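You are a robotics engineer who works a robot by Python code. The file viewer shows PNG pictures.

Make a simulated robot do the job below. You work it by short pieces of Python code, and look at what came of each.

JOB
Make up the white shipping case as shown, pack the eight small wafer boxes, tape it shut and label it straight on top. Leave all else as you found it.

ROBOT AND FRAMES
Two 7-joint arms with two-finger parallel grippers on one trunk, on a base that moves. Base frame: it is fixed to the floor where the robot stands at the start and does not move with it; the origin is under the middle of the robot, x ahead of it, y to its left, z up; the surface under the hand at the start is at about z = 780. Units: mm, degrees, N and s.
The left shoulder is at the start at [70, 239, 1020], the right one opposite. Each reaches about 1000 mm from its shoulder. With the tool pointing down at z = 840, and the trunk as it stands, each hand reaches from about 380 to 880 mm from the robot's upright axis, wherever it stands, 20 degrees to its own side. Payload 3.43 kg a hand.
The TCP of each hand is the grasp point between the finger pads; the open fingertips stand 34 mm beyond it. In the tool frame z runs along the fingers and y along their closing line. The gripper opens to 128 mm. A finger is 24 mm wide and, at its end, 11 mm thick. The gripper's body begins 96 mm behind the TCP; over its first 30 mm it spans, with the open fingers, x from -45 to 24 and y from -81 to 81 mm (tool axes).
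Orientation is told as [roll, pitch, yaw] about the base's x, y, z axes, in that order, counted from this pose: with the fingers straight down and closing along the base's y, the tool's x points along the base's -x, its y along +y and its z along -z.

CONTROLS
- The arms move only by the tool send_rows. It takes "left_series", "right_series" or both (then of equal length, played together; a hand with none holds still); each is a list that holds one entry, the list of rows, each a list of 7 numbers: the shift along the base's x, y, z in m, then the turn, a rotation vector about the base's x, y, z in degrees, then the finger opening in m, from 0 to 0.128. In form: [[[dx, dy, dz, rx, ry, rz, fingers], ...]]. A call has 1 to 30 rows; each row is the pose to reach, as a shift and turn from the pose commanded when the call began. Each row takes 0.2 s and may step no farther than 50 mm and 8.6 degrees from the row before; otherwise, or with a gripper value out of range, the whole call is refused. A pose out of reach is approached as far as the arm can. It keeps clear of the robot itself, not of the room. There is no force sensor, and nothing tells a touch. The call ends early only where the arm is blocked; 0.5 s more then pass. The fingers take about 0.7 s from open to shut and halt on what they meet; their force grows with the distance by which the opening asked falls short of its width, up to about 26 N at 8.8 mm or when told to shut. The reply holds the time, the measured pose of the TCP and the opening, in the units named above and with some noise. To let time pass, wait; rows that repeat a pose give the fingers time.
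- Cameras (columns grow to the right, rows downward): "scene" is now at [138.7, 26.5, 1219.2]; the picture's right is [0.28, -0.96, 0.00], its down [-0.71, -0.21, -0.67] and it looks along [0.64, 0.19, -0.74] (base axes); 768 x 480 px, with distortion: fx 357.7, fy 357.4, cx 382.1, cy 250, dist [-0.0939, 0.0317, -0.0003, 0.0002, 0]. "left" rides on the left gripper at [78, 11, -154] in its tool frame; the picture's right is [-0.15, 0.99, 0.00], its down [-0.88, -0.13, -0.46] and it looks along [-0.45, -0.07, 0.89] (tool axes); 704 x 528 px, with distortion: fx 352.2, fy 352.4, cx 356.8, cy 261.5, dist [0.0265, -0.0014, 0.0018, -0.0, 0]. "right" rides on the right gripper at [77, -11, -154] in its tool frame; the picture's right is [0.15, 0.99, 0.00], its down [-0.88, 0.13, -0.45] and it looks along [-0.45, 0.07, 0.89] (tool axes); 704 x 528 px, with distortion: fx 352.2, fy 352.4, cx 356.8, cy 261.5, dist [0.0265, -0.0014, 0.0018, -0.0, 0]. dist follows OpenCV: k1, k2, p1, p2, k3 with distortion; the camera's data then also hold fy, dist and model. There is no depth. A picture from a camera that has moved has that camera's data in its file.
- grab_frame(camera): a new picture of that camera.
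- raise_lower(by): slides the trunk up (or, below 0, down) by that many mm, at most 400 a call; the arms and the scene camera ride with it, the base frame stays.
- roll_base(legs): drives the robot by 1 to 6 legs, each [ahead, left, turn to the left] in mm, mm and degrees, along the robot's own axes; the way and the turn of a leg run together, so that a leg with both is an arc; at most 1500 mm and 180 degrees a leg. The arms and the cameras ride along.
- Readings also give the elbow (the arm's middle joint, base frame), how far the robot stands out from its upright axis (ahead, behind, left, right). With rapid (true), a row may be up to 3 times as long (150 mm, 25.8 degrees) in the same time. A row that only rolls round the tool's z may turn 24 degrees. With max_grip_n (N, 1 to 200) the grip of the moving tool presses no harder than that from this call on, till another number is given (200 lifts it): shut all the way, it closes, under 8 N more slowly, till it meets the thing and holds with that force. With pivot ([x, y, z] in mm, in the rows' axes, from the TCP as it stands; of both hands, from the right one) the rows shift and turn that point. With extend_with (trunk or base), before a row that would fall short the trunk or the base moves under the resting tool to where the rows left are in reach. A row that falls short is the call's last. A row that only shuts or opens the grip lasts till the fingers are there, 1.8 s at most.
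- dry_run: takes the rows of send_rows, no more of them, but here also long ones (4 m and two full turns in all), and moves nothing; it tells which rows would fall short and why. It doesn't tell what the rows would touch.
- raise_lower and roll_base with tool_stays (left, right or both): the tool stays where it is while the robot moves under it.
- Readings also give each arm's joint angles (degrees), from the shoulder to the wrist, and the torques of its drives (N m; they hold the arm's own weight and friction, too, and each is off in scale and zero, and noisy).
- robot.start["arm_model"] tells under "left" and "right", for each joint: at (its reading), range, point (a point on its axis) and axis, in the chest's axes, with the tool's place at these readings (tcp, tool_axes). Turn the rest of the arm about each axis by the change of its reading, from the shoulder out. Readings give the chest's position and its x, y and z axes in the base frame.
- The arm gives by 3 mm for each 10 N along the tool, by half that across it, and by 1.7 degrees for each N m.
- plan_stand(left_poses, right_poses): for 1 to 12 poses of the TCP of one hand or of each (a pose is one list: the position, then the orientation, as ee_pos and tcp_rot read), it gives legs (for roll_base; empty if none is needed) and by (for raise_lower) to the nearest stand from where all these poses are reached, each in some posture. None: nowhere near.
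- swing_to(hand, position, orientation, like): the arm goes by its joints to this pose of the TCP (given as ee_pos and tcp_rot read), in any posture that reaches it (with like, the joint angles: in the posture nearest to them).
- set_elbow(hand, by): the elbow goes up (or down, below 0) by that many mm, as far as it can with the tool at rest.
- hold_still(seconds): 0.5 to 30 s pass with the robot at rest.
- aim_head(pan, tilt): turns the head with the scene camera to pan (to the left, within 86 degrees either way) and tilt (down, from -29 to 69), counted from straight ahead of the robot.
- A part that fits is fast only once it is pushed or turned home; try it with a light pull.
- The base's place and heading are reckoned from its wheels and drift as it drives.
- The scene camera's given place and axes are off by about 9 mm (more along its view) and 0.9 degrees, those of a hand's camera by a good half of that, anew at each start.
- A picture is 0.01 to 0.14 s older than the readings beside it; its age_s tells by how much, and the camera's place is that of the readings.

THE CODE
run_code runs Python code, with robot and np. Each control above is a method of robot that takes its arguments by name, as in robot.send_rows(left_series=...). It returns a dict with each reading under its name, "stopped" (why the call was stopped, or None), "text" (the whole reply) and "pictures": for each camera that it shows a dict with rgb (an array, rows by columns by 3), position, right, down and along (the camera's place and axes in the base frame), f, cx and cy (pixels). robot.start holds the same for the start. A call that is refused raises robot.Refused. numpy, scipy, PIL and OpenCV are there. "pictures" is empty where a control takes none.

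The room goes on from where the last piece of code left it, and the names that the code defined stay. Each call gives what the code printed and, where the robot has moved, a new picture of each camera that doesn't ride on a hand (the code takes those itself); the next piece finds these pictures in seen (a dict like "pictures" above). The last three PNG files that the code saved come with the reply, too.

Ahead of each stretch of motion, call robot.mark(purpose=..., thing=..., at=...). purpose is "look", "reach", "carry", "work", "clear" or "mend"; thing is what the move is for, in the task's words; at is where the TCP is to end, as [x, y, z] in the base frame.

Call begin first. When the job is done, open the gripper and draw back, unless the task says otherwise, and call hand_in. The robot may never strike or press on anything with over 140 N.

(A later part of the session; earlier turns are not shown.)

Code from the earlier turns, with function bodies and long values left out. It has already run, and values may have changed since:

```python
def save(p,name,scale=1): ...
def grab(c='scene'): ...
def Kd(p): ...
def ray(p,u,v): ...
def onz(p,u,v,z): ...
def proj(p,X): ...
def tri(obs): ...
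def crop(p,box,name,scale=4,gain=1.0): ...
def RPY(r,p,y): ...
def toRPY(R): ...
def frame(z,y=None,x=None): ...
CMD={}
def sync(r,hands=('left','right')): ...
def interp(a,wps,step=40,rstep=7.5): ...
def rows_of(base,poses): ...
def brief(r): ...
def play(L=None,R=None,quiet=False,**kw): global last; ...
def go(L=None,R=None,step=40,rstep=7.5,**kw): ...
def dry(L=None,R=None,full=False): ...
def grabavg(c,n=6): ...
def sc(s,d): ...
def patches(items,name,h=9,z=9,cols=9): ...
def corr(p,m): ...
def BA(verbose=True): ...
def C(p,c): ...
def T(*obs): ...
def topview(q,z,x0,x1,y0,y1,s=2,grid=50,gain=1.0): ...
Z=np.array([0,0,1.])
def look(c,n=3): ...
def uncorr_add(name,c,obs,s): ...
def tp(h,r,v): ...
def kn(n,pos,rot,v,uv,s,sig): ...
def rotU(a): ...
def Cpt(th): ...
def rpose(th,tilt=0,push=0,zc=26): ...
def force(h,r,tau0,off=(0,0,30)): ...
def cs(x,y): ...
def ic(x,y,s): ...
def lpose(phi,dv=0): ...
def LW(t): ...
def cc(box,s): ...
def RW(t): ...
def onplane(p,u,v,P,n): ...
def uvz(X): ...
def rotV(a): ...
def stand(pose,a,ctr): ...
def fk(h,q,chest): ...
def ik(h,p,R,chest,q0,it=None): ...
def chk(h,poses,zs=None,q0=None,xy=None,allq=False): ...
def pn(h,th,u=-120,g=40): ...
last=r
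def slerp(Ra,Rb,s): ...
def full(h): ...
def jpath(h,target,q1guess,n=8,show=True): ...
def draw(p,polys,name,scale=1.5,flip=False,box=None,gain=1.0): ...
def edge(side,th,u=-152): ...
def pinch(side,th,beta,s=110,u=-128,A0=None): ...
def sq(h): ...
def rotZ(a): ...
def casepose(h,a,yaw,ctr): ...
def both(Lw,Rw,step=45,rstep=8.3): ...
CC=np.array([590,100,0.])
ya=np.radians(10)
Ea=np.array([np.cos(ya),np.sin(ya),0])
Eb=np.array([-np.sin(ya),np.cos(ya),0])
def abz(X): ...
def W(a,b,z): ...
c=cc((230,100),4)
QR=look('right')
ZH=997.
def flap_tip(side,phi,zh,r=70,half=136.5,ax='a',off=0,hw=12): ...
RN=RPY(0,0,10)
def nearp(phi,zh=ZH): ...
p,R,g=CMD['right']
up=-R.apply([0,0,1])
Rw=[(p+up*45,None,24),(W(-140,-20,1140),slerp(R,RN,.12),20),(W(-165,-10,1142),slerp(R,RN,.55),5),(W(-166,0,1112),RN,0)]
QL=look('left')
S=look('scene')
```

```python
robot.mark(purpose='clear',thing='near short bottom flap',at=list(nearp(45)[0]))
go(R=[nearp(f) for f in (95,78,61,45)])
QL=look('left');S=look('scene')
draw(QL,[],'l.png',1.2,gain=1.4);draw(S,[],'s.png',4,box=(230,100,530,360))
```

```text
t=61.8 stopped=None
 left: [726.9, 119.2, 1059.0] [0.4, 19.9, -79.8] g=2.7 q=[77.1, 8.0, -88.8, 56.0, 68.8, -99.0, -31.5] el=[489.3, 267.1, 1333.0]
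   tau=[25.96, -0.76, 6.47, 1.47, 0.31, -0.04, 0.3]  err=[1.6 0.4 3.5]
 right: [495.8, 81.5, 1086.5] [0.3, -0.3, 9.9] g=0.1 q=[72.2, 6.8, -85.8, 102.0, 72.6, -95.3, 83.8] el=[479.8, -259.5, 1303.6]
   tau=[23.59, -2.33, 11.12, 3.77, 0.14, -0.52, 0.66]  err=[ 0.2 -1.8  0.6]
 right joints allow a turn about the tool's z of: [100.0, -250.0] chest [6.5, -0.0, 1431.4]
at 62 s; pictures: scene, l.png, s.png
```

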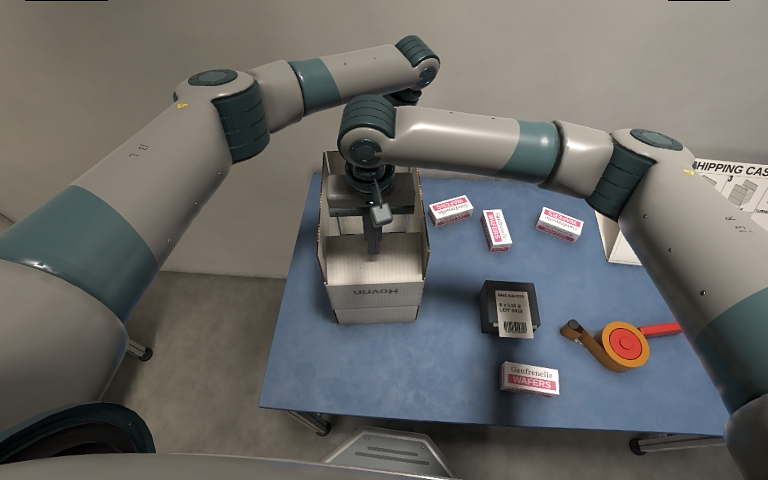

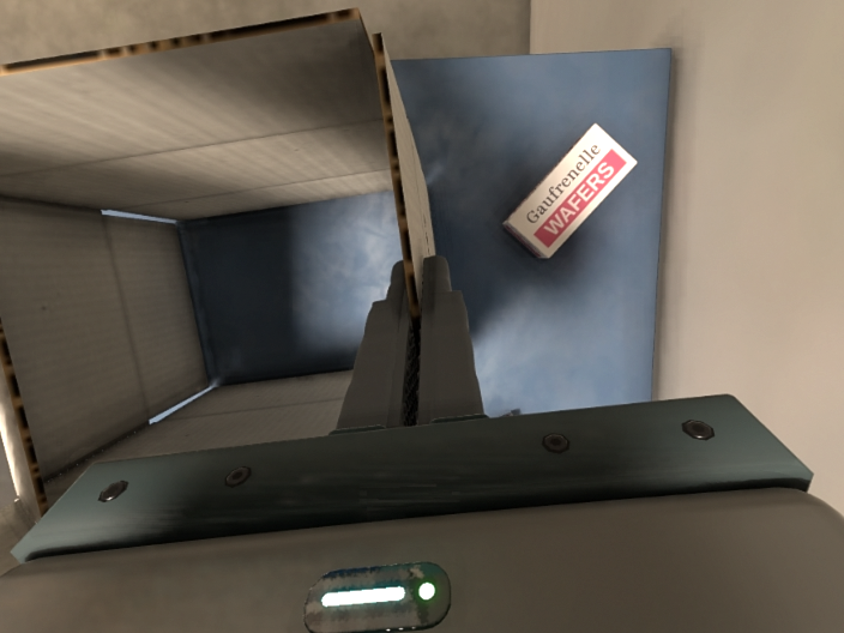

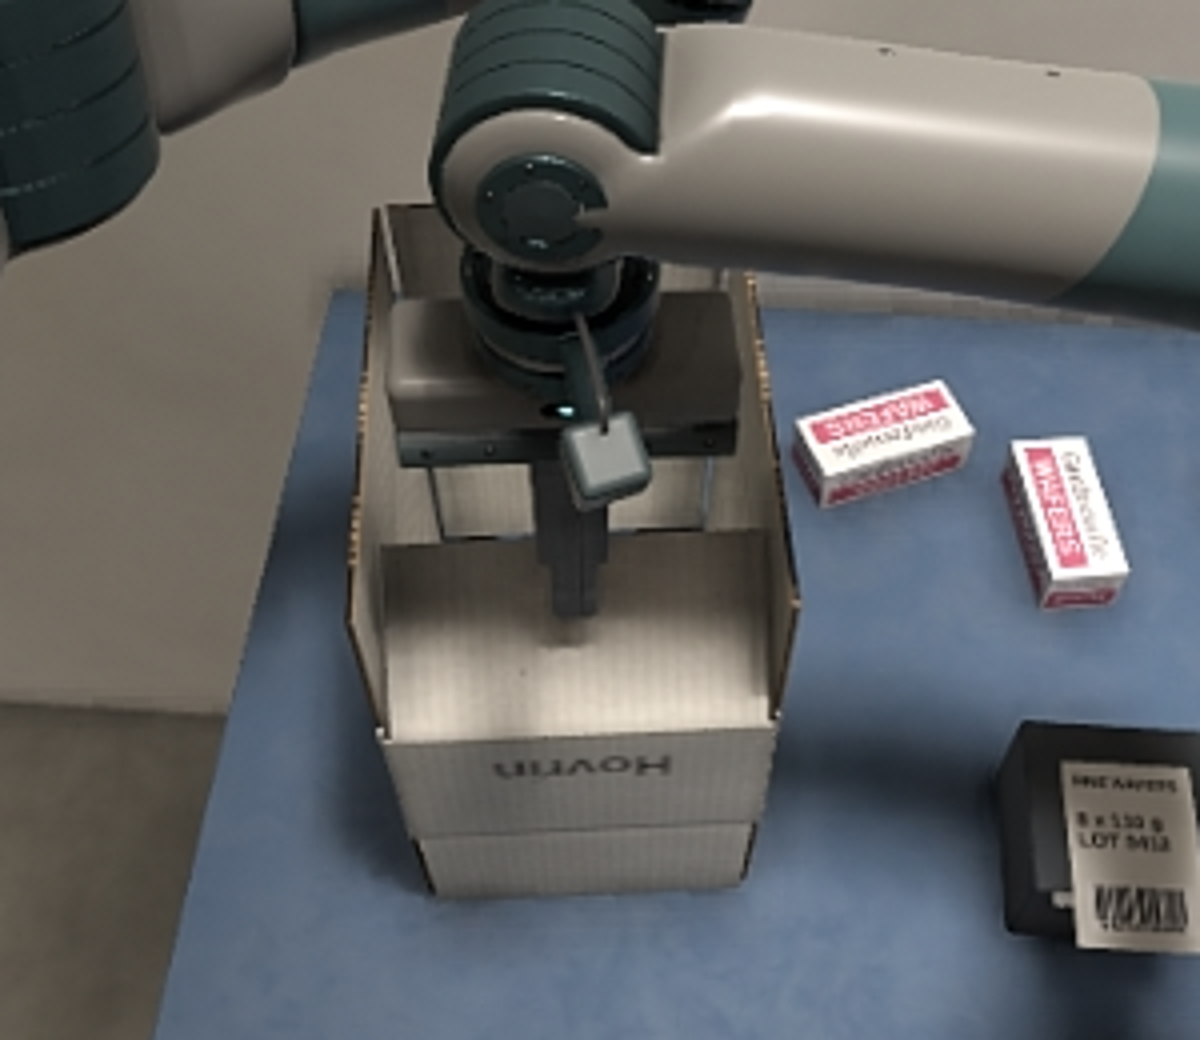

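```python
def flap_angle(p,uv,side,zh,ax='a',half=136.5,Lf=94):
    best=[]
    for f in np.arange(0,170,.5):
        d=side*(half-Lf*np.sin(np.radians(f)));z=zh+Lf*np.cos(np.radians(f))
        pts=[W(d,t,z) if ax=='a' else W(t,d,z) for t in np.linspace(-140,140,57)]
        q=proj(p,pts);sg=q[1:]-q[:-1];t=np.clip(((np.array(uv)-q[:-1])*sg).sum(1)/(sg*sg).sum(1),0,1)
        best.append((np.linalg.norm(q[:-1]+sg*t[:,None]-uv,axis=1).min(),f))
    b=np.array(best);return [(round(b[i,0],1),b[i,1]) for i in range(1,len(b)-1) if b[i,0]<=b[i-1,0] and b[i,0]<=b[i+1,0]]
print(flap_angle(QL,ic(22,420,1.2),-1,ZH),flap_angle(S,c(450,542),-1,ZH))
print(abz(onplane(S,*c(385,744),W(-138,0,0),Ea)),abz(onplane(S,*c(778,726),W(-138,0,0),Ea)))
print('earlier',flap_angle(QL,ic(155,300,1.2),-1,ZH),flap_angle(S,c(450,611),-1,ZH))
```

```text
[(np.float64(0.1), np.float64(57.0))] [(np.float64(0.0), np.float64(51.5)), (np.float64(0.0), np.float64(57.5))]
[-138.     94.59  994.01] [-138.    -96.93  995.2 ]
earlier [(np.float64(1.6), np.float64(125.5))] [(np.float64(0.2), np.float64(7.5)), (np.float64(0.1), np.float64(107.0))]
at 62 s; pictures: none, as the robot has not moved
```

```python
ZH=995.
def nearp(phi): return (flap_tip(-1,phi,ZH,off=-1)+34*Z,RN,0)
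robot.mark(purpose='work',thing='near short bottom flap: over-fold to set its crease',at=list(nearp(146)[0]))
go(R=[nearp(f) for f in (62,79,96,112,125,137,146)],quiet=True)
QL=look('left',1);draw(QL,[],'l0.png',1.2,gain=1.4)
robot.mark(purpose='clear',thing='near short bottom flap',at=list(nearp(65)[0]))
go(R=[nearp(f) for f in (130,112,96,80,65)])
QL=look('left');S=look('scene')
draw(QL,[],'l.png',1.2,gain=1.4);draw(S,[],'s.png',4,box=(230,100,530,360))
```

```text
t=65.2 stopped=None
 left: [726.8, 119.2, 1059.0] [0.4, 19.8, -79.8] g=2.7 q=[77.1, 8.0, -88.8, 56.0, 68.8, -99.0, -31.5] el=[488.4, 269.0, 1336.8]
   tau=[26.08, -0.53, 6.51, 1.54, 0.33, -0.02, 0.26]  err=[1.5 0.4 3.5]
 right: [512.8, 86.4, 1065.9] [0.3, -0.2, 9.9] g=0.1 q=[71.0, 6.0, -86.7, 97.4, 71.0, -93.2, 80.3] el=[476.7, -251.7, 1293.6]
   tau=[24.07, -2.55, 11.58, 3.99, 0.13, -0.49, 0.73]  err=[-1.7  0.7  1.7]
 right joints allow a turn about the tool's z of: [100.0, -250.0] chest [6.5, 0.1, 1431.7]
at 65 s; pictures: scene, l0.png, l.png, s.png
```

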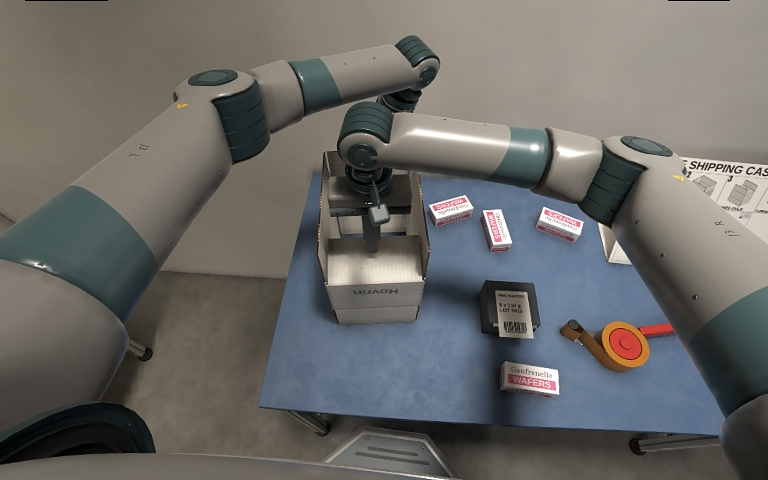

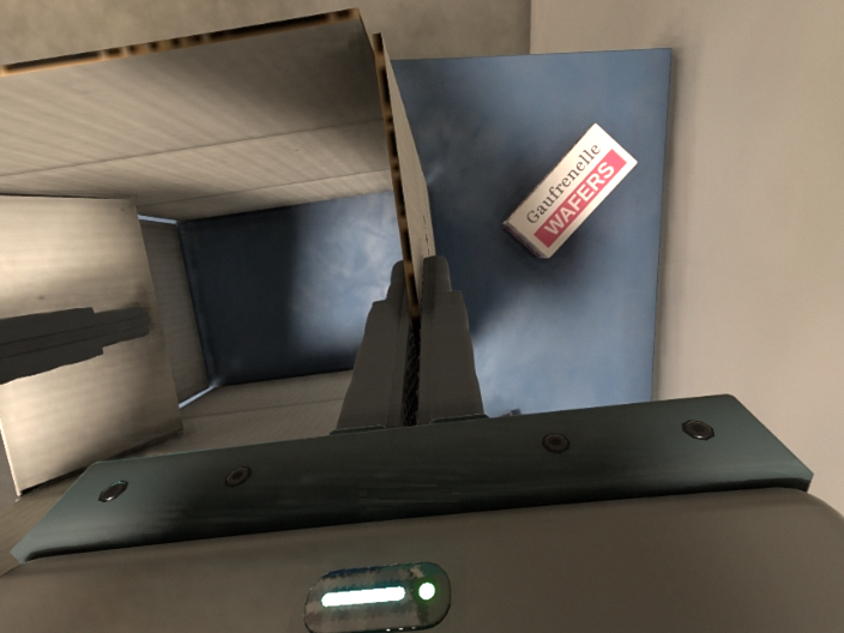

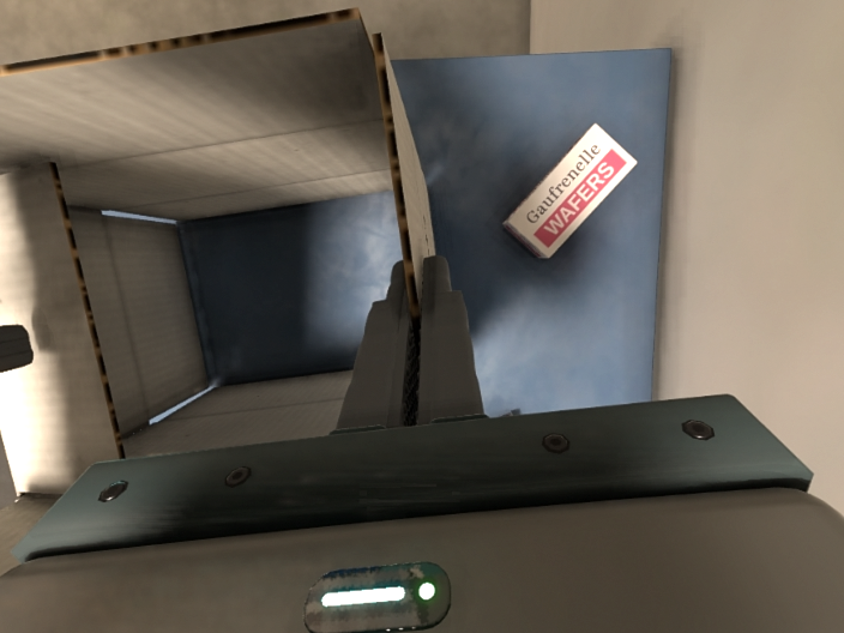

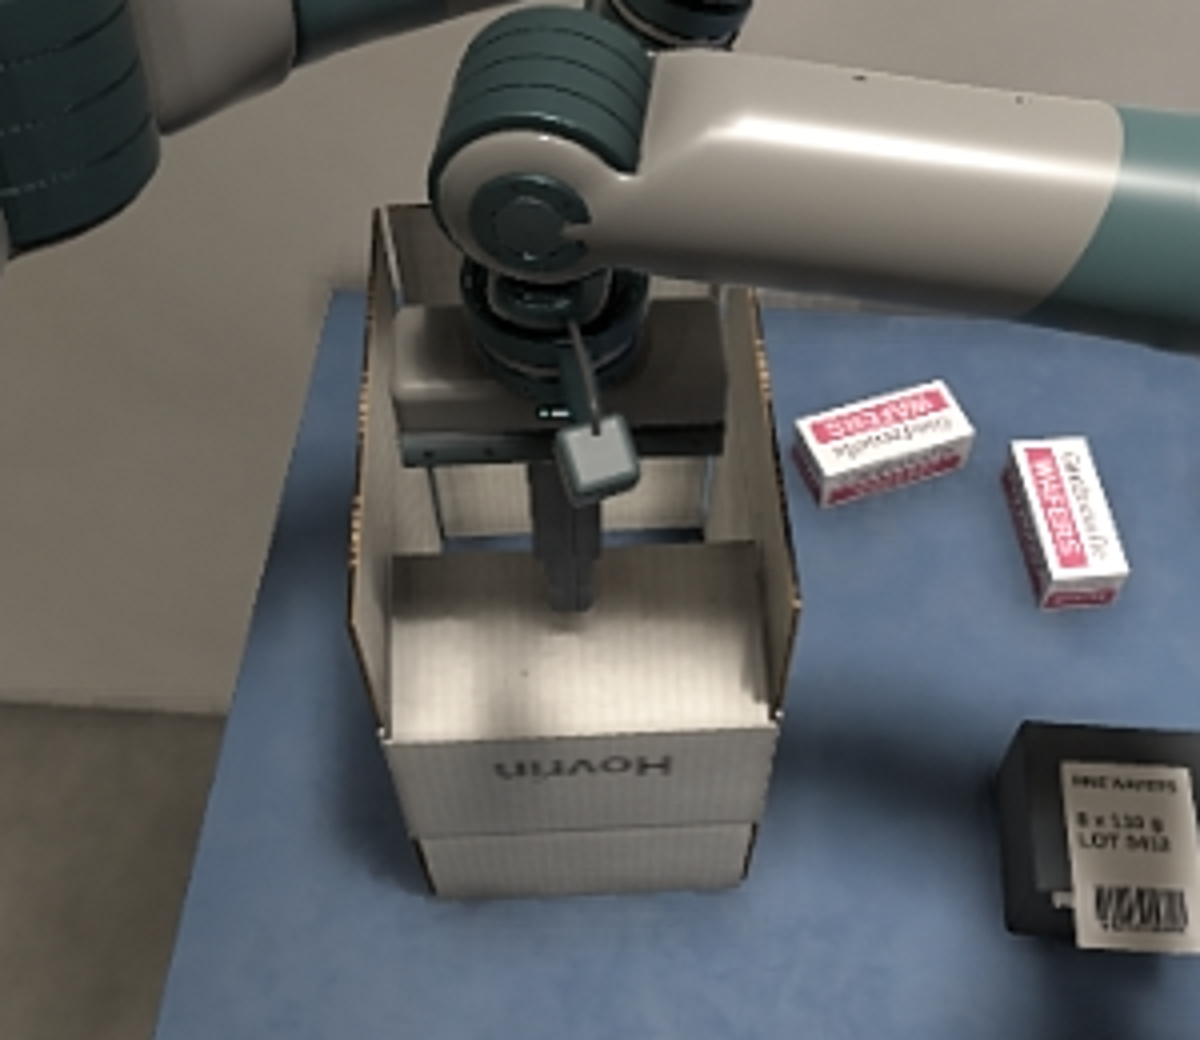

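```python
print('rest',flap_angle(QL,ic(84,300,1.2),-1,ZH),flap_angle(S,c(450,553),-1,ZH))
print('pushed',flap_angle(QL,ic(155,290,1.2),-1,ZH),'first',flap_angle(QL,ic(155,300,1.2),-1,ZH))
print(abz(tri([(S,*c(392,556)),(QL,*ic(54,162,1.2))])[0]))
for f in (110,125,135,146): print(f,proj(QL,W(-136.5+94*np.sin(np.radians(f)),91,ZH+94*np.cos(np.radians(f))))*1.2)
```

```text
rest [(np.float64(0.5), np.float64(77.5))] [(np.float64(0.0), np.float64(38.0)), (np.float64(0.0), np.float64(72.0))]
pushed [(np.float64(1.7), np.float64(125.5))] first [(np.float64(0.0), np.float64(123.5)), (np.float64(0.0), np.float64(127.5))]
[ -41.88   90.97 1015.87]
110 [[121.8  180.74]]
125 [[130.25 188.85]]
135 [[129.15 193.75]]
146 [[122.65 198.66]]
at 65 s; pictures: none, as the robot has not moved
```

```python
HLtop=frame(-Eb,x=Z);HLbot=frame(-Eb,x=-Z)
for nm,Rh in (('cam top',HLtop),('cam below',HLbot)):
    for q0 in ([30,50,-60,80,140,-80,70],[30,50,-60,80,140,-80,-110],[60,60,-100,80,-30,80,0]):
        print(nm);chk('left',[(W(20,15,1012),Rh),(W(20,15,918),Rh)],zs=(1430,1300),q0=q0)
chk('left',[(W(165,0,1105),RPY(0,0,10)),(W(76,0,1030),RPY(0,0,10)),(W(108,0,960),RPY(0,0,10))],allq=True)
chk('left',[(W(165,0,1105),RPY(0,0,10)),(W(76,0,1030),RPY(0,0,100)),(W(108,0,960),RPY(0,0,100))],allq=True)
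```

```text
cam top
left 1430 ['37', '39'] [ 23.  19. -24.  51. 123. -76.  68.] [ 263.  365. 1067.]
left 1300 ['38', '42'] [ 20.  27. -23.  79. 122. -65.  90.] [236. 421. 948.]
cam top
left 1430 ['32', '40'] [ 23.  19. -25.  51. 124. -75.  68.] [ 263.  367. 1068.]
left 1300 ['27', '34'] [ 23.  31. -31.  79. 130. -60.  86.] [245. 444. 966.]
cam top
left 1430 ['58', '48'] [  29.   27.  -50.   51.  -31.   67. -121.] [ 286.  408. 1099.]
left 1300 ['52', '60'] [  29.   37.  -46.   79.  -35.   54. -103.] [ 264.  479. 1001.]
cam below
left 1430 ['X264', 'X219'] [ 34.   7. -53.   2. 164. -93. 172.] [ 328.  262. 1086.]
left 1300 ['X299', 'X276'] [  4.  26. -37.  90. 164. -27. 172.] [130. 407. 910.]
cam below
left 1430 ['35', '40'] [  23.   19.  -24.   51.  124.  -75. -112.] [ 263.  365. 1067.]
left 1300 ['36', '42'] [ 20.  27. -23.  79. 122. -65. -90.] [236. 420. 948.]
cam below
left 1430 ['55', '49'] [ 44.  31. -90.  51.   8.  64.  41.] [ 339.  432. 1155.]
left 1300 ['52', '55'] [ 53.  44. -92.  79.  10.  48.  46.] [ 336.  515. 1103.]
    [ 752.  129. 1105.] [ 79.  17. -82.  61.  79. -88.  53.] [ 484.  334. 1356.] 27
    [ 665.  113. 1030.] [ 79.  23. -99.  81.  82. -76.  69.] [ 471.  377. 1353.] 39
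    [696. 119. 960.] [ 73.  18. -99.  66.  81. -71.  61.] [ 471.  343. 1310.] 41
left 1431.7 ['27', '39', '41'] [ 73.  18. -99.  66.  81. -71.  61.] [ 471.  343. 1310.]
    [ 752.  129. 1105.] [ 79.  17. -82.  61.  79. -88.  53.] [ 484.  334. 1356.] 27
    [ 665.  113. 1030.] [ 61.  21. -67.  81.  61. -96. 153.] [ 438.  364. 1245.] 19
    [696. 119. 960.] [ 61.  18. -73.  66.  62. -85. 146.] [ 443.  339. 1239.] 26
left 1431.7 ['27', '19', '26'] [ 61.  18. -73.  66.  62. -85. 146.] [ 443.  339. 1239.]
at 65 s; pictures: none, as the robot has not moved
```

```python
def nearp(phi,r=70): return (flap_tip(-1,phi,ZH,r=r,off=-1)+34*Z,RN,0)
def farp(phi,r=64): return (flap_tip(1,phi,ZH,r=r,half=137,off=1)+34*Z,RN,0)
p,R,g=CMD['left'];up=-R.apply([0,0,1])
robot.mark(purpose='reach',thing='far short bottom flap',at=list(W(166,0,1105)))
Lw=[(p+3*up,None,24,2),(p+up*45,None,24),(W(138,-20,1138),slerp(R,RN,.12),20),(W(163,-10,1140),slerp(R,RN,.6),5),(W(166,0,1105),RN,0)]
go(L=Lw,R=[nearp(80,52),nearp(90,42)],rstep=8.3)
QR=look('right');S=look('scene')
draw(QR,[[W(137,-93,1089),W(137,93,1089),W(137,93,995),W(137,-93,995),W(137,-93,1089)]],'r.png',1.2,gain=1.4);draw(S,[],'s.png',4,box=(230,100,530,360))
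QL=look('left');draw(QL,[[W(137,-93,1089),W(137,93,1089),W(137,93,995),W(137,-93,995),W(137,-93,1089)]],'l.png',1.2,gain=1.4)
```

```text
t=69.6 stopped=None
 left: [753.0, 129.4, 1104.1] [0.0, -0.1, 9.9] g=0.3 q=[74.9, 16.9, -72.7, 62.5, 70.8, -94.0, 52.6] el=[478.4, 334.6, 1328.0]
   tau=[29.4, -0.04, 8.09, 2.85, 0.0, -0.02, 0.27]  err=[-0.5  0.6 -0.9]
 right: [495.7, 82.5, 1031.1] [0.2, -0.2, 9.9] g=0.1 q=[68.6, 6.7, -89.3, 99.0, 68.3, -91.2, 82.1] el=[471.5, -258.5, 1273.5]
   tau=[22.52, -1.73, 10.6, 4.65, 0.12, -0.5, 0.65]  err=[-1.4 -0.1  0.5]
 left joints allow a turn about the tool's z of: [220.0, -140.0] | right joints allow a turn about the tool's z of: [100.0, -260.0] chest [7.4, 1.4, 1429.2]
at 70 s; pictures: scene, r.png, s.png, l.png
```

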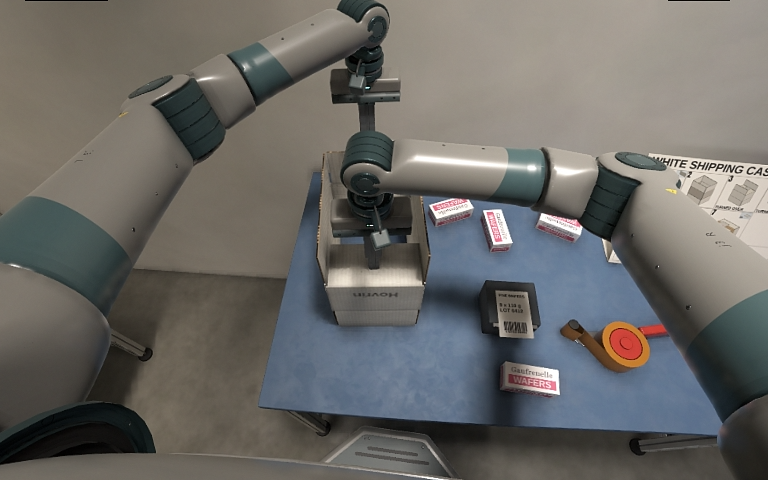

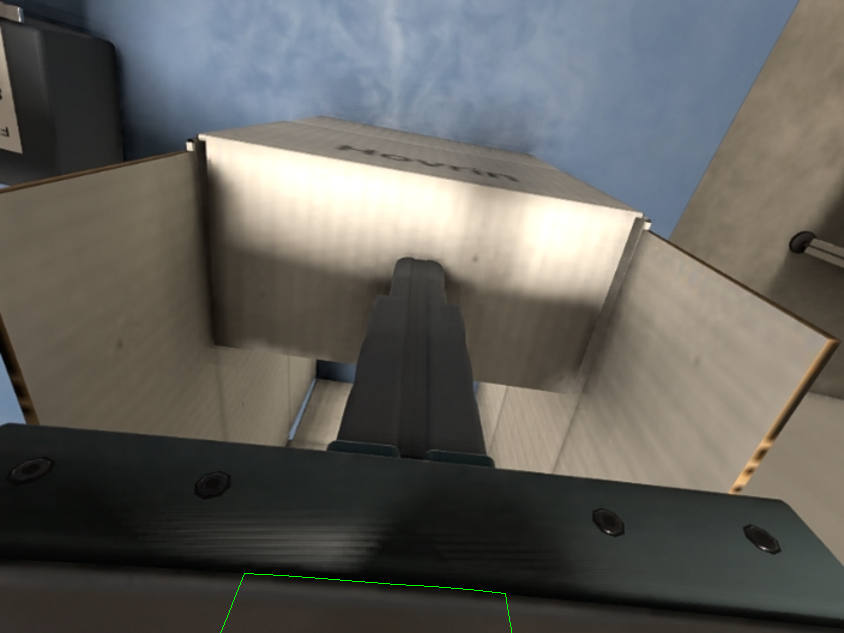

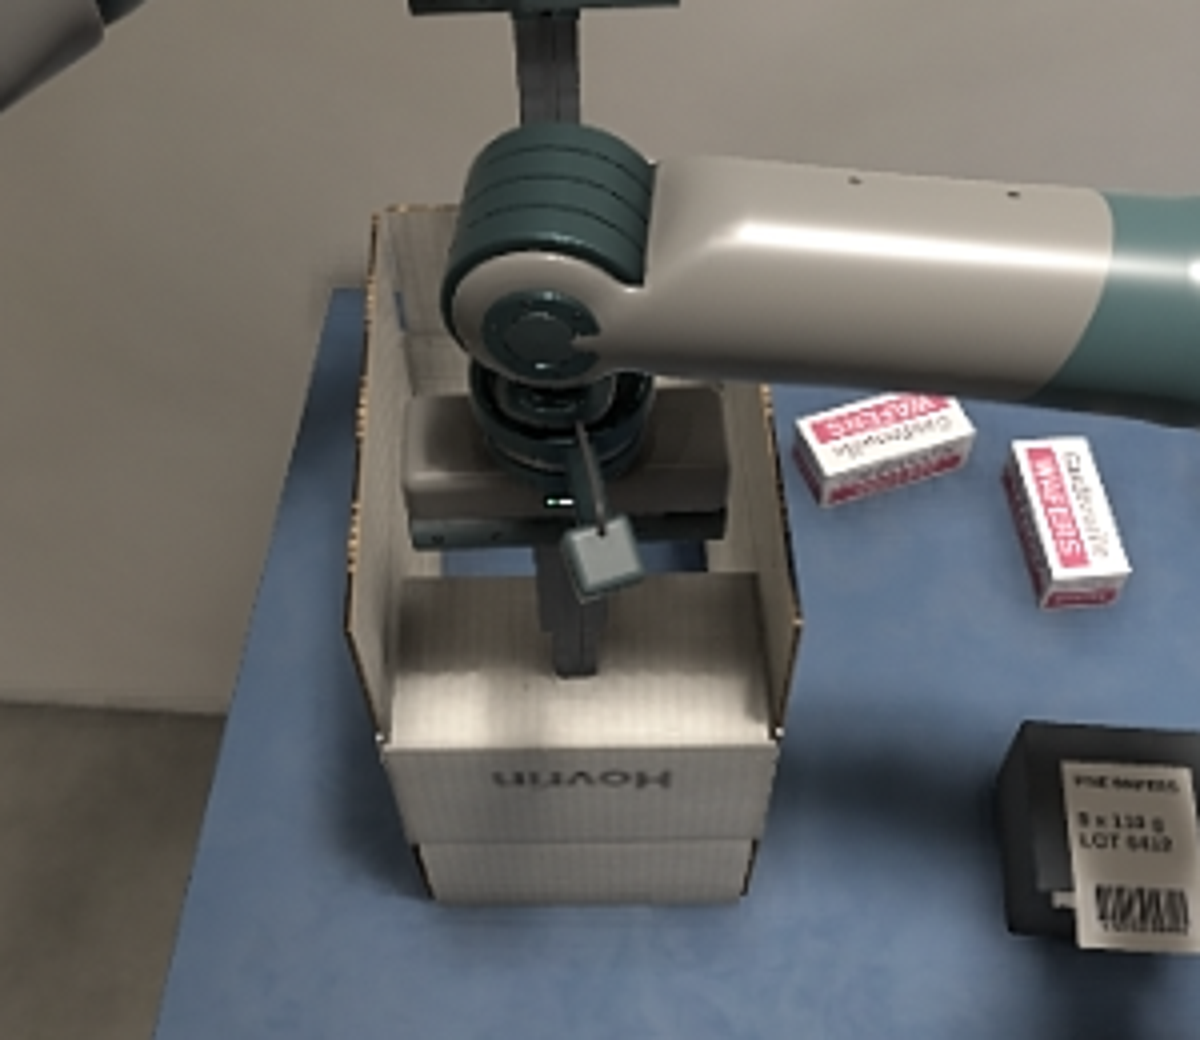

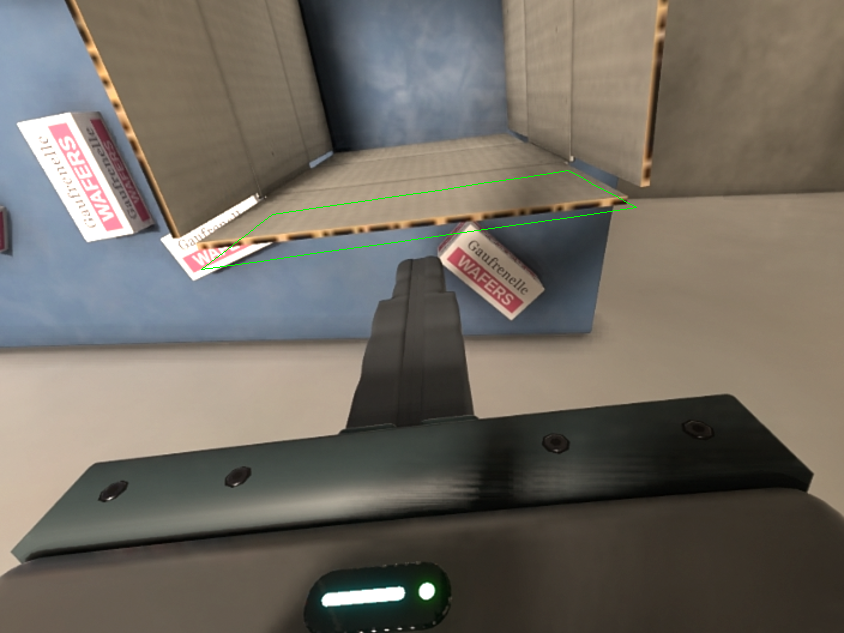

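```python
print('near hinge R,L',abz(onz(QR,*ic(199,135,1.2),996.6)),abz(onz(QR,*ic(643,213,1.2),996.6)))
print('near flap tip R,L',abz(onz(QR,*ic(216,346,1.2),996)),abz(onz(QR,*ic(580,393,1.2),996)))
print('long hinge near R,L',abz(onz(QR,*ic(190,141,1.2),1000)),abz(onz(QR,*ic(648,221,1.2),1000)))
print('far flap top R,L',abz(onz(QL,*ic(200,247,1.2),1090)),abz(onz(QL,*ic(628,201,1.2),1090)))
print('long flap far top R,L',abz(onz(QL,*ic(175,236,1.2),1094)),abz(onz(QL,*ic(646,185,1.2),1094)))
print('far hinge R,L',abz(onz(QL,*ic(266,197,1.2),996)),abz(onz(QL,*ic(571,159,1.2),996)))
print('long flap near top L',abz(onz(QR,*ic(834,340,1.2),1094)),abz(tri([(S,*c(350,630)),(QR,*ic(834,340,1.2))])[0]))
print(abz(tri([(S,*c(387,746)),(QR,*ic(643,213,1.2))])[0]),abz(tri([(S,*c(777,743)),(QR,*ic(199,135,1.2))])[0]))
```

```text
near hinge R,L [-148.03  -94.68  996.6 ] [-142.58   91.12  996.6 ]
near flap tip R,L [-48.88 -97.13 996.  ] [-45.02  93.52 996.  ]
long hinge near R,L [-145.81  -96.73 1000.  ] [-140.17   92.65 1000.  ]
far flap top R,L [ 126.98  -88.96 1090.  ] [ 133.46   88.89 1090.  ]
long flap far top R,L [ 120.11  -94.67 1094.  ] [ 127.1    93.52 1094.  ]
far hinge R,L [125.56 -92.78 996.  ] [130.32  93.98 996.  ]
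long flap near top L [-137.02   92.33 1094.  ] [-134.84   95.54 1092.15]
[-141.53   92.37  996.48] [-147.95  -94.74  996.76]
at 70 s; pictures: none, as the robot has not moved
```

```python
CC=CC-7.8*Ea-0.3*Eb
def nearp(phi,r=70): return (flap_tip(-1,phi,ZH,r=r,half=136.3,off=-1)+34*Z,RN,0)
def farp(phi,r=64): return (flap_tip(1,phi,ZH,r=r,half=136.3,off=0.5)+34*Z,RN,0)
robot.mark(purpose='work',thing='far short bottom flap: fold it in',at=list(farp(90,58)[0]))
go(L=[farp(f,r_) for f,r_ in ((0,72),(12,72),(25,70),(38,67),(51,64),(64,61),(77,58),(90,56))],R=[nearp(90,42)],quiet=True)
S=look('scene',1);draw(S,[],'s0.png',4,box=(230,100,530,360))
QR=look('right',1);print('ok')
draw(QR,[],'r.png',1.2,gain=1.4)
QL=look('left',1);draw(QL,[],'l.png',1.2,gain=1.4);brief(last)
```

```text
ok
t=71.8 stopped=None
 left: [661.4, 112.5, 1032.0] [0.1, -0.1, 9.8] g=0.3 q=[65.6, 22.8, -74.8, 83.0, 66.7, -92.0, 66.5] el=[442.6, 377.2, 1271.0]
   tau=[26.05, 0.64, 8.98, 2.96, -0.04, 0.1, 0.21]  err=[ 0.  -0.3  1.4]
 right: [487.7, 81.8, 1029.5] [0.2, 0.0, 9.9] g=0.1 q=[68.2, 6.9, -89.6, 100.2, 67.9, -91.4, 83.0] el=[467.9, -256.6, 1272.0]
   tau=[23.04, -2.86, 10.84, 5.11, 0.07, -0.48, 0.76]  err=[-2.   0.8 -1.1]
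 left joints allow a turn about the tool's z of: [240.0, -120.0] | right joints allow a turn about the tool's z of: [100.0, -260.0] chest [7.4, 1.3, 1430.4]
at 72 s; pictures: scene, s0.png, r.png, l.png
```

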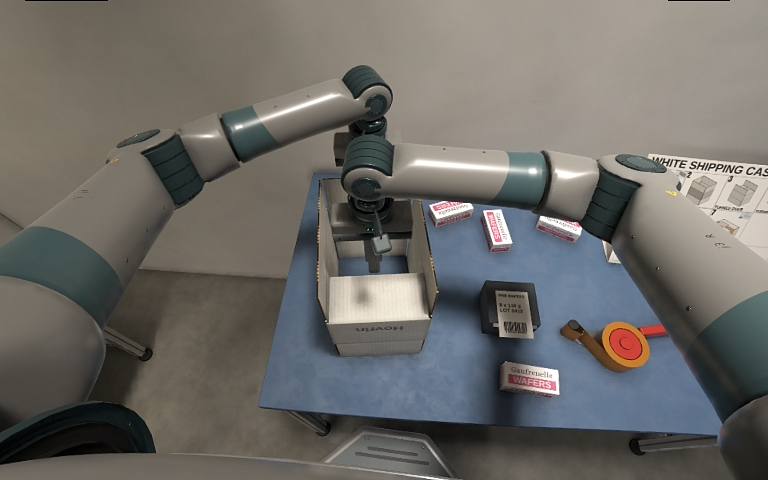

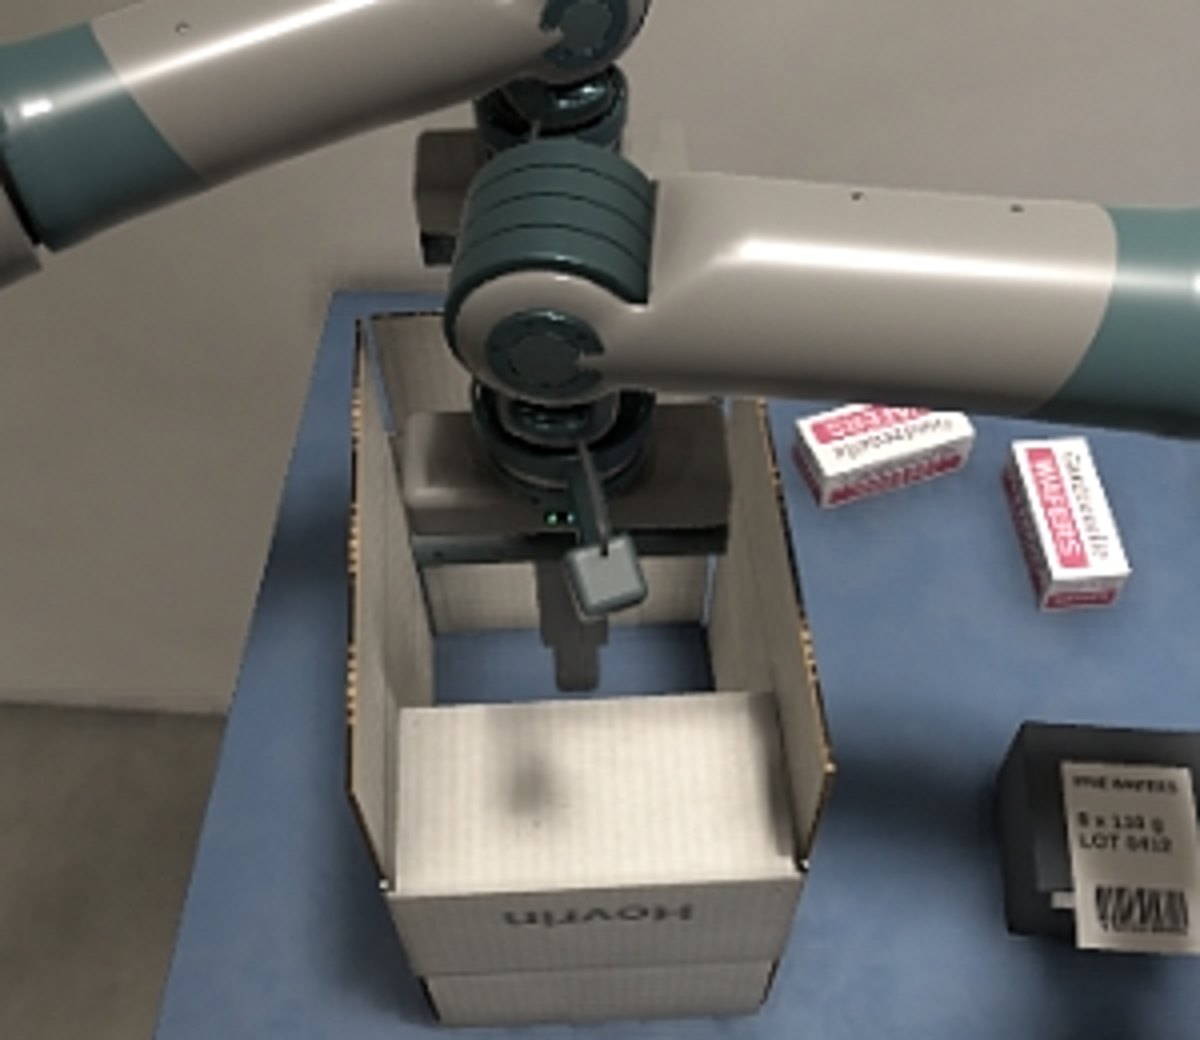

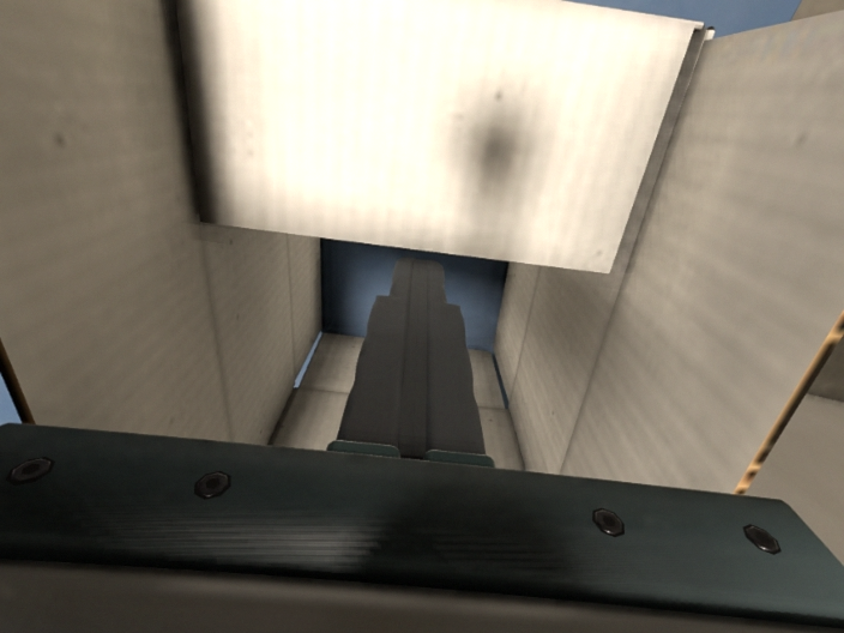

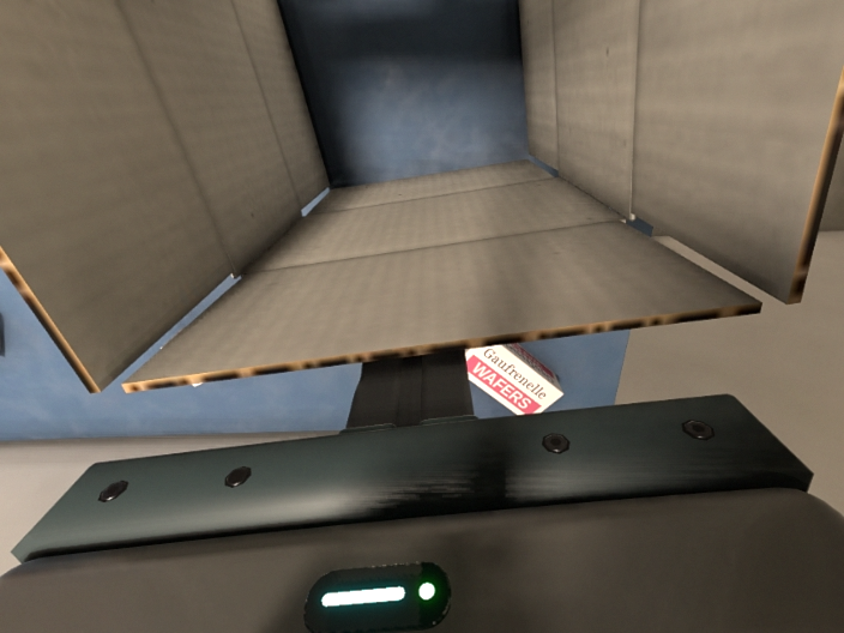

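```python
print('near hinge L',abz(onz(QR,*ic(701,22,1.2),996.6)),abz(onz(S,*c(391,896),996.6)),'R',abz(onz(S,*c(803,873),996.6)))
print('near flap tip R,L',abz(tri([(S,*c(775,690)),(QR,*ic(199,222,1.2))])[0]),abz(tri([(S,*c(400,709)),(QR,*ic(609,273,1.2))])[0]))
print('far flap top R,L',abz(onz(QL,*ic(124,387,1.2),1090)),abz(onz(QL,*ic(761,307,1.2),1090)))
print('far hinge R,L',abz(onz(QL,*ic(241,275,1.2),996)),abz(onz(QL,*ic(623,221,1.2),996)))
print('long flap far top R,L',abz(onz(QL,*ic(97,391,1.2),1094)),abz(onz(QL,*ic(794,303,1.2),1094)))
```

```text
near hinge L [-207.74   85.07  996.6 ] [-209.33   89.08  996.6 ] R [-206.94  -99.62  996.6 ]
near flap tip R,L [-111.87  -96.33  999.49] [-109.69   88.69  990.78]
far flap top R,L [  61.51  -83.04 1090.  ] [  61.6    93.57 1090.  ]
far hinge R,L [ 64.48 -87.68 996.  ] [ 64.63  96.41 996.  ]
long flap far top R,L [  59.17  -86.96 1094.  ] [  59.11   98.08 1094.  ]
at 72 s; pictures: none, as the robot has not moved
```

```python
robot.mark(purpose='mend',thing='white shipping case: back it and fold the far short flap',at=list(W(-150,-2,1006)))
go(L=[(W(86,3,1036),None,0),(W(86,3,1101),None,0,3)],R=[(W(-100,-2,1058),None,0),(W(-215,-5,1056),None,0),(W(-227,-6,1040),None,0),(W(-227,-6,1006),None,0)],quiet=True)
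Lw=[];Rw=[]
for f,r_,sh in ((0,72,-70),(8,72,-66),(18,71,-58),(29,69,-48),(41,67,-37),(53,64,-26),(65,61,-16),(78,58,-7),(90,56,0)):
    Lw.append((farp(f,r_)[0]+sh*Ea+2*Eb,RN,0));Rw.append((W(-150+sh,-5,1006),RN,0))
go(L=Lw,R=Rw)
S=look('scene',1);draw(S,[],'s.png',4,box=(230,100,530,360))
QR=look('right',1);draw(QR,[],'r.png',1.2,gain=1.4)
QL=look('left',1);draw(QL,[],'l.png',1.2,gain=1.4)
```

```text
t=75.9 stopped=None
 left: [659.7, 114.1, 1033.8] [0.1, 0.0, 9.8] g=0.3 q=[65.8, 23.0, -75.0, 83.1, 67.1, -92.0, 66.5] el=[446.5, 378.1, 1274.0]
   tau=[24.51, 1.6, 8.02, 2.62, -0.29, 0.22, 0.26]  err=[-1.3 -0.7  3.2]
 right: [436.5, 66.8, 1007.0] [0.2, 0.0, 9.9] g=0.1 q=[64.7, 8.6, -92.3, 108.1, 64.0, -91.9, 89.6] el=[458.0, -270.3, 1246.6]
   tau=[21.45, -3.0, 10.62, 5.77, 0.06, -0.44, 0.71]  err=[ 1.  -0.6  1. ]
 left joints allow a turn about the tool's z of: [240.0, -120.0] | right joints allow a turn about the tool's z of: [100.0, -270.0] chest [5.9, 0.4, 1430.5]
at 76 s; pictures: scene, s.png, r.png, l.png
```

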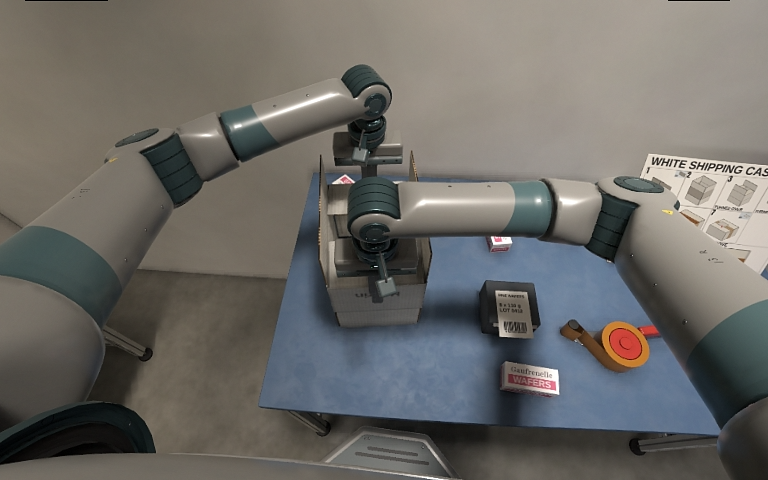

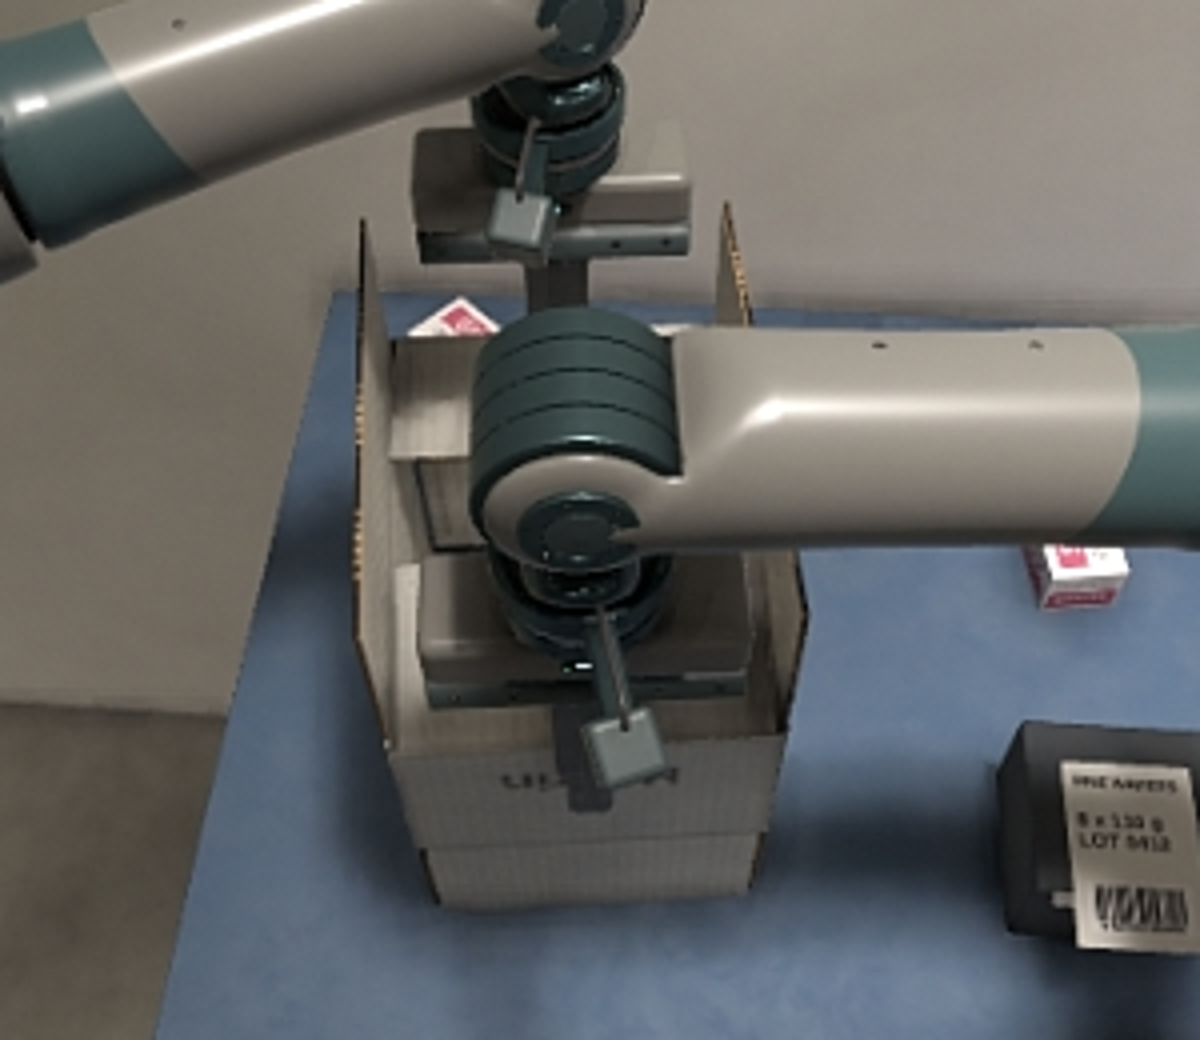

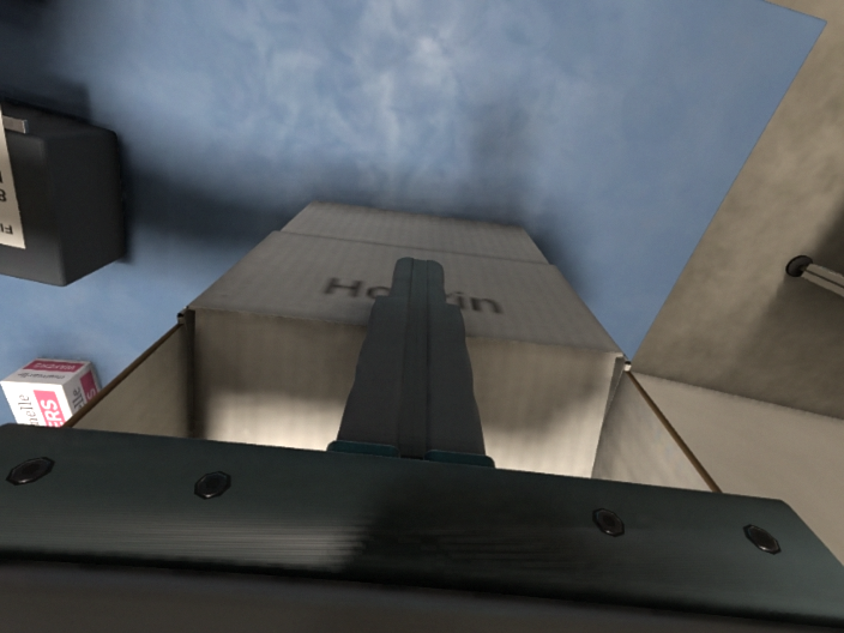

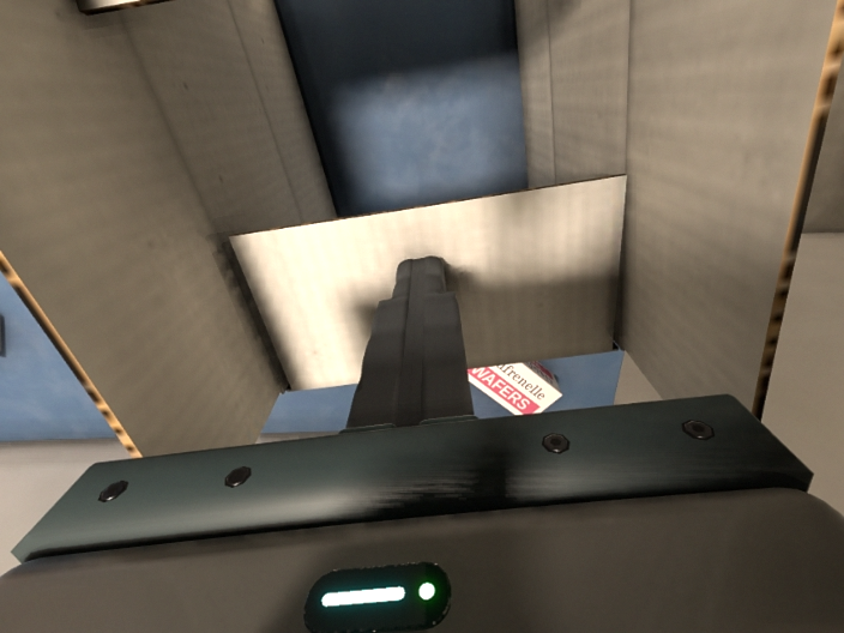

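```python
QL=look('left',4);QR=look('right',4)
crop(QL,(460,100,600,320),'l.png',5,1.5)
print('near hinge R,L',abz(onz(QR,*ic(189,308,1.2),996.6)),abz(onz(QR,*ic(623,355,1.2),996.6)))
print('far hinge R,L',abz(onz(QL,*ic(289,391,1.2),996.6)),abz(onz(QL,*ic(615,350,1.2),996.6)))
print('far tip R,L',abz(onz(QL,*ic(229,237,1.2),1000)),abz(onz(QL,*ic(626,176,1.2),1000)))
print('left crease',abz(onz(QL,*ic(630,60,1.2),999)),abz(onz(QL,*ic(624,300,1.2),999)))
print('right crease',abz(onz(QL,*ic(150,70,1.2),999)),abz(onz(QL,*ic(215,220,1.2),999)))
print('left top',abz(onz(QL,*ic(835,30,1.2),1094)),abz(onz(QL,*ic(763,400,1.2),1094)))
print('right top',abz(onz(QL,*ic(3,256,1.2),1094)),abz(onz(QL,*ic(133,455,1.2),1094)))
print(force('left',last,[26.05,0.64,8.98,2.96,-0.04,0.1,0.21]))
```

```text
near hinge R,L [-136.15  -97.59  996.6 ] [-138.1    87.95  996.6 ]
far hinge R,L [136.01 -85.53 996.6 ] [134.55  96.9  996.6 ]
far tip R,L [  43.56  -85.07 1000.  ] [  42.34   95.13 1000.  ]
left crease [ -1.19  93.78 999.  ] [103.46  98.73 999.  ]
right crease [-24.56 -91.31 999.  ] [ 35.24 -88.97 999.  ]
left top [  -0.22   92.19 1094.  ] [  89.23   97.98 1094.  ]
right top [  18.45  -89.77 1094.  ] [  83.69  -89.33 1094.  ]
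[ 1.02  0.18 -3.26]
at 76 s; pictures: l.png
```

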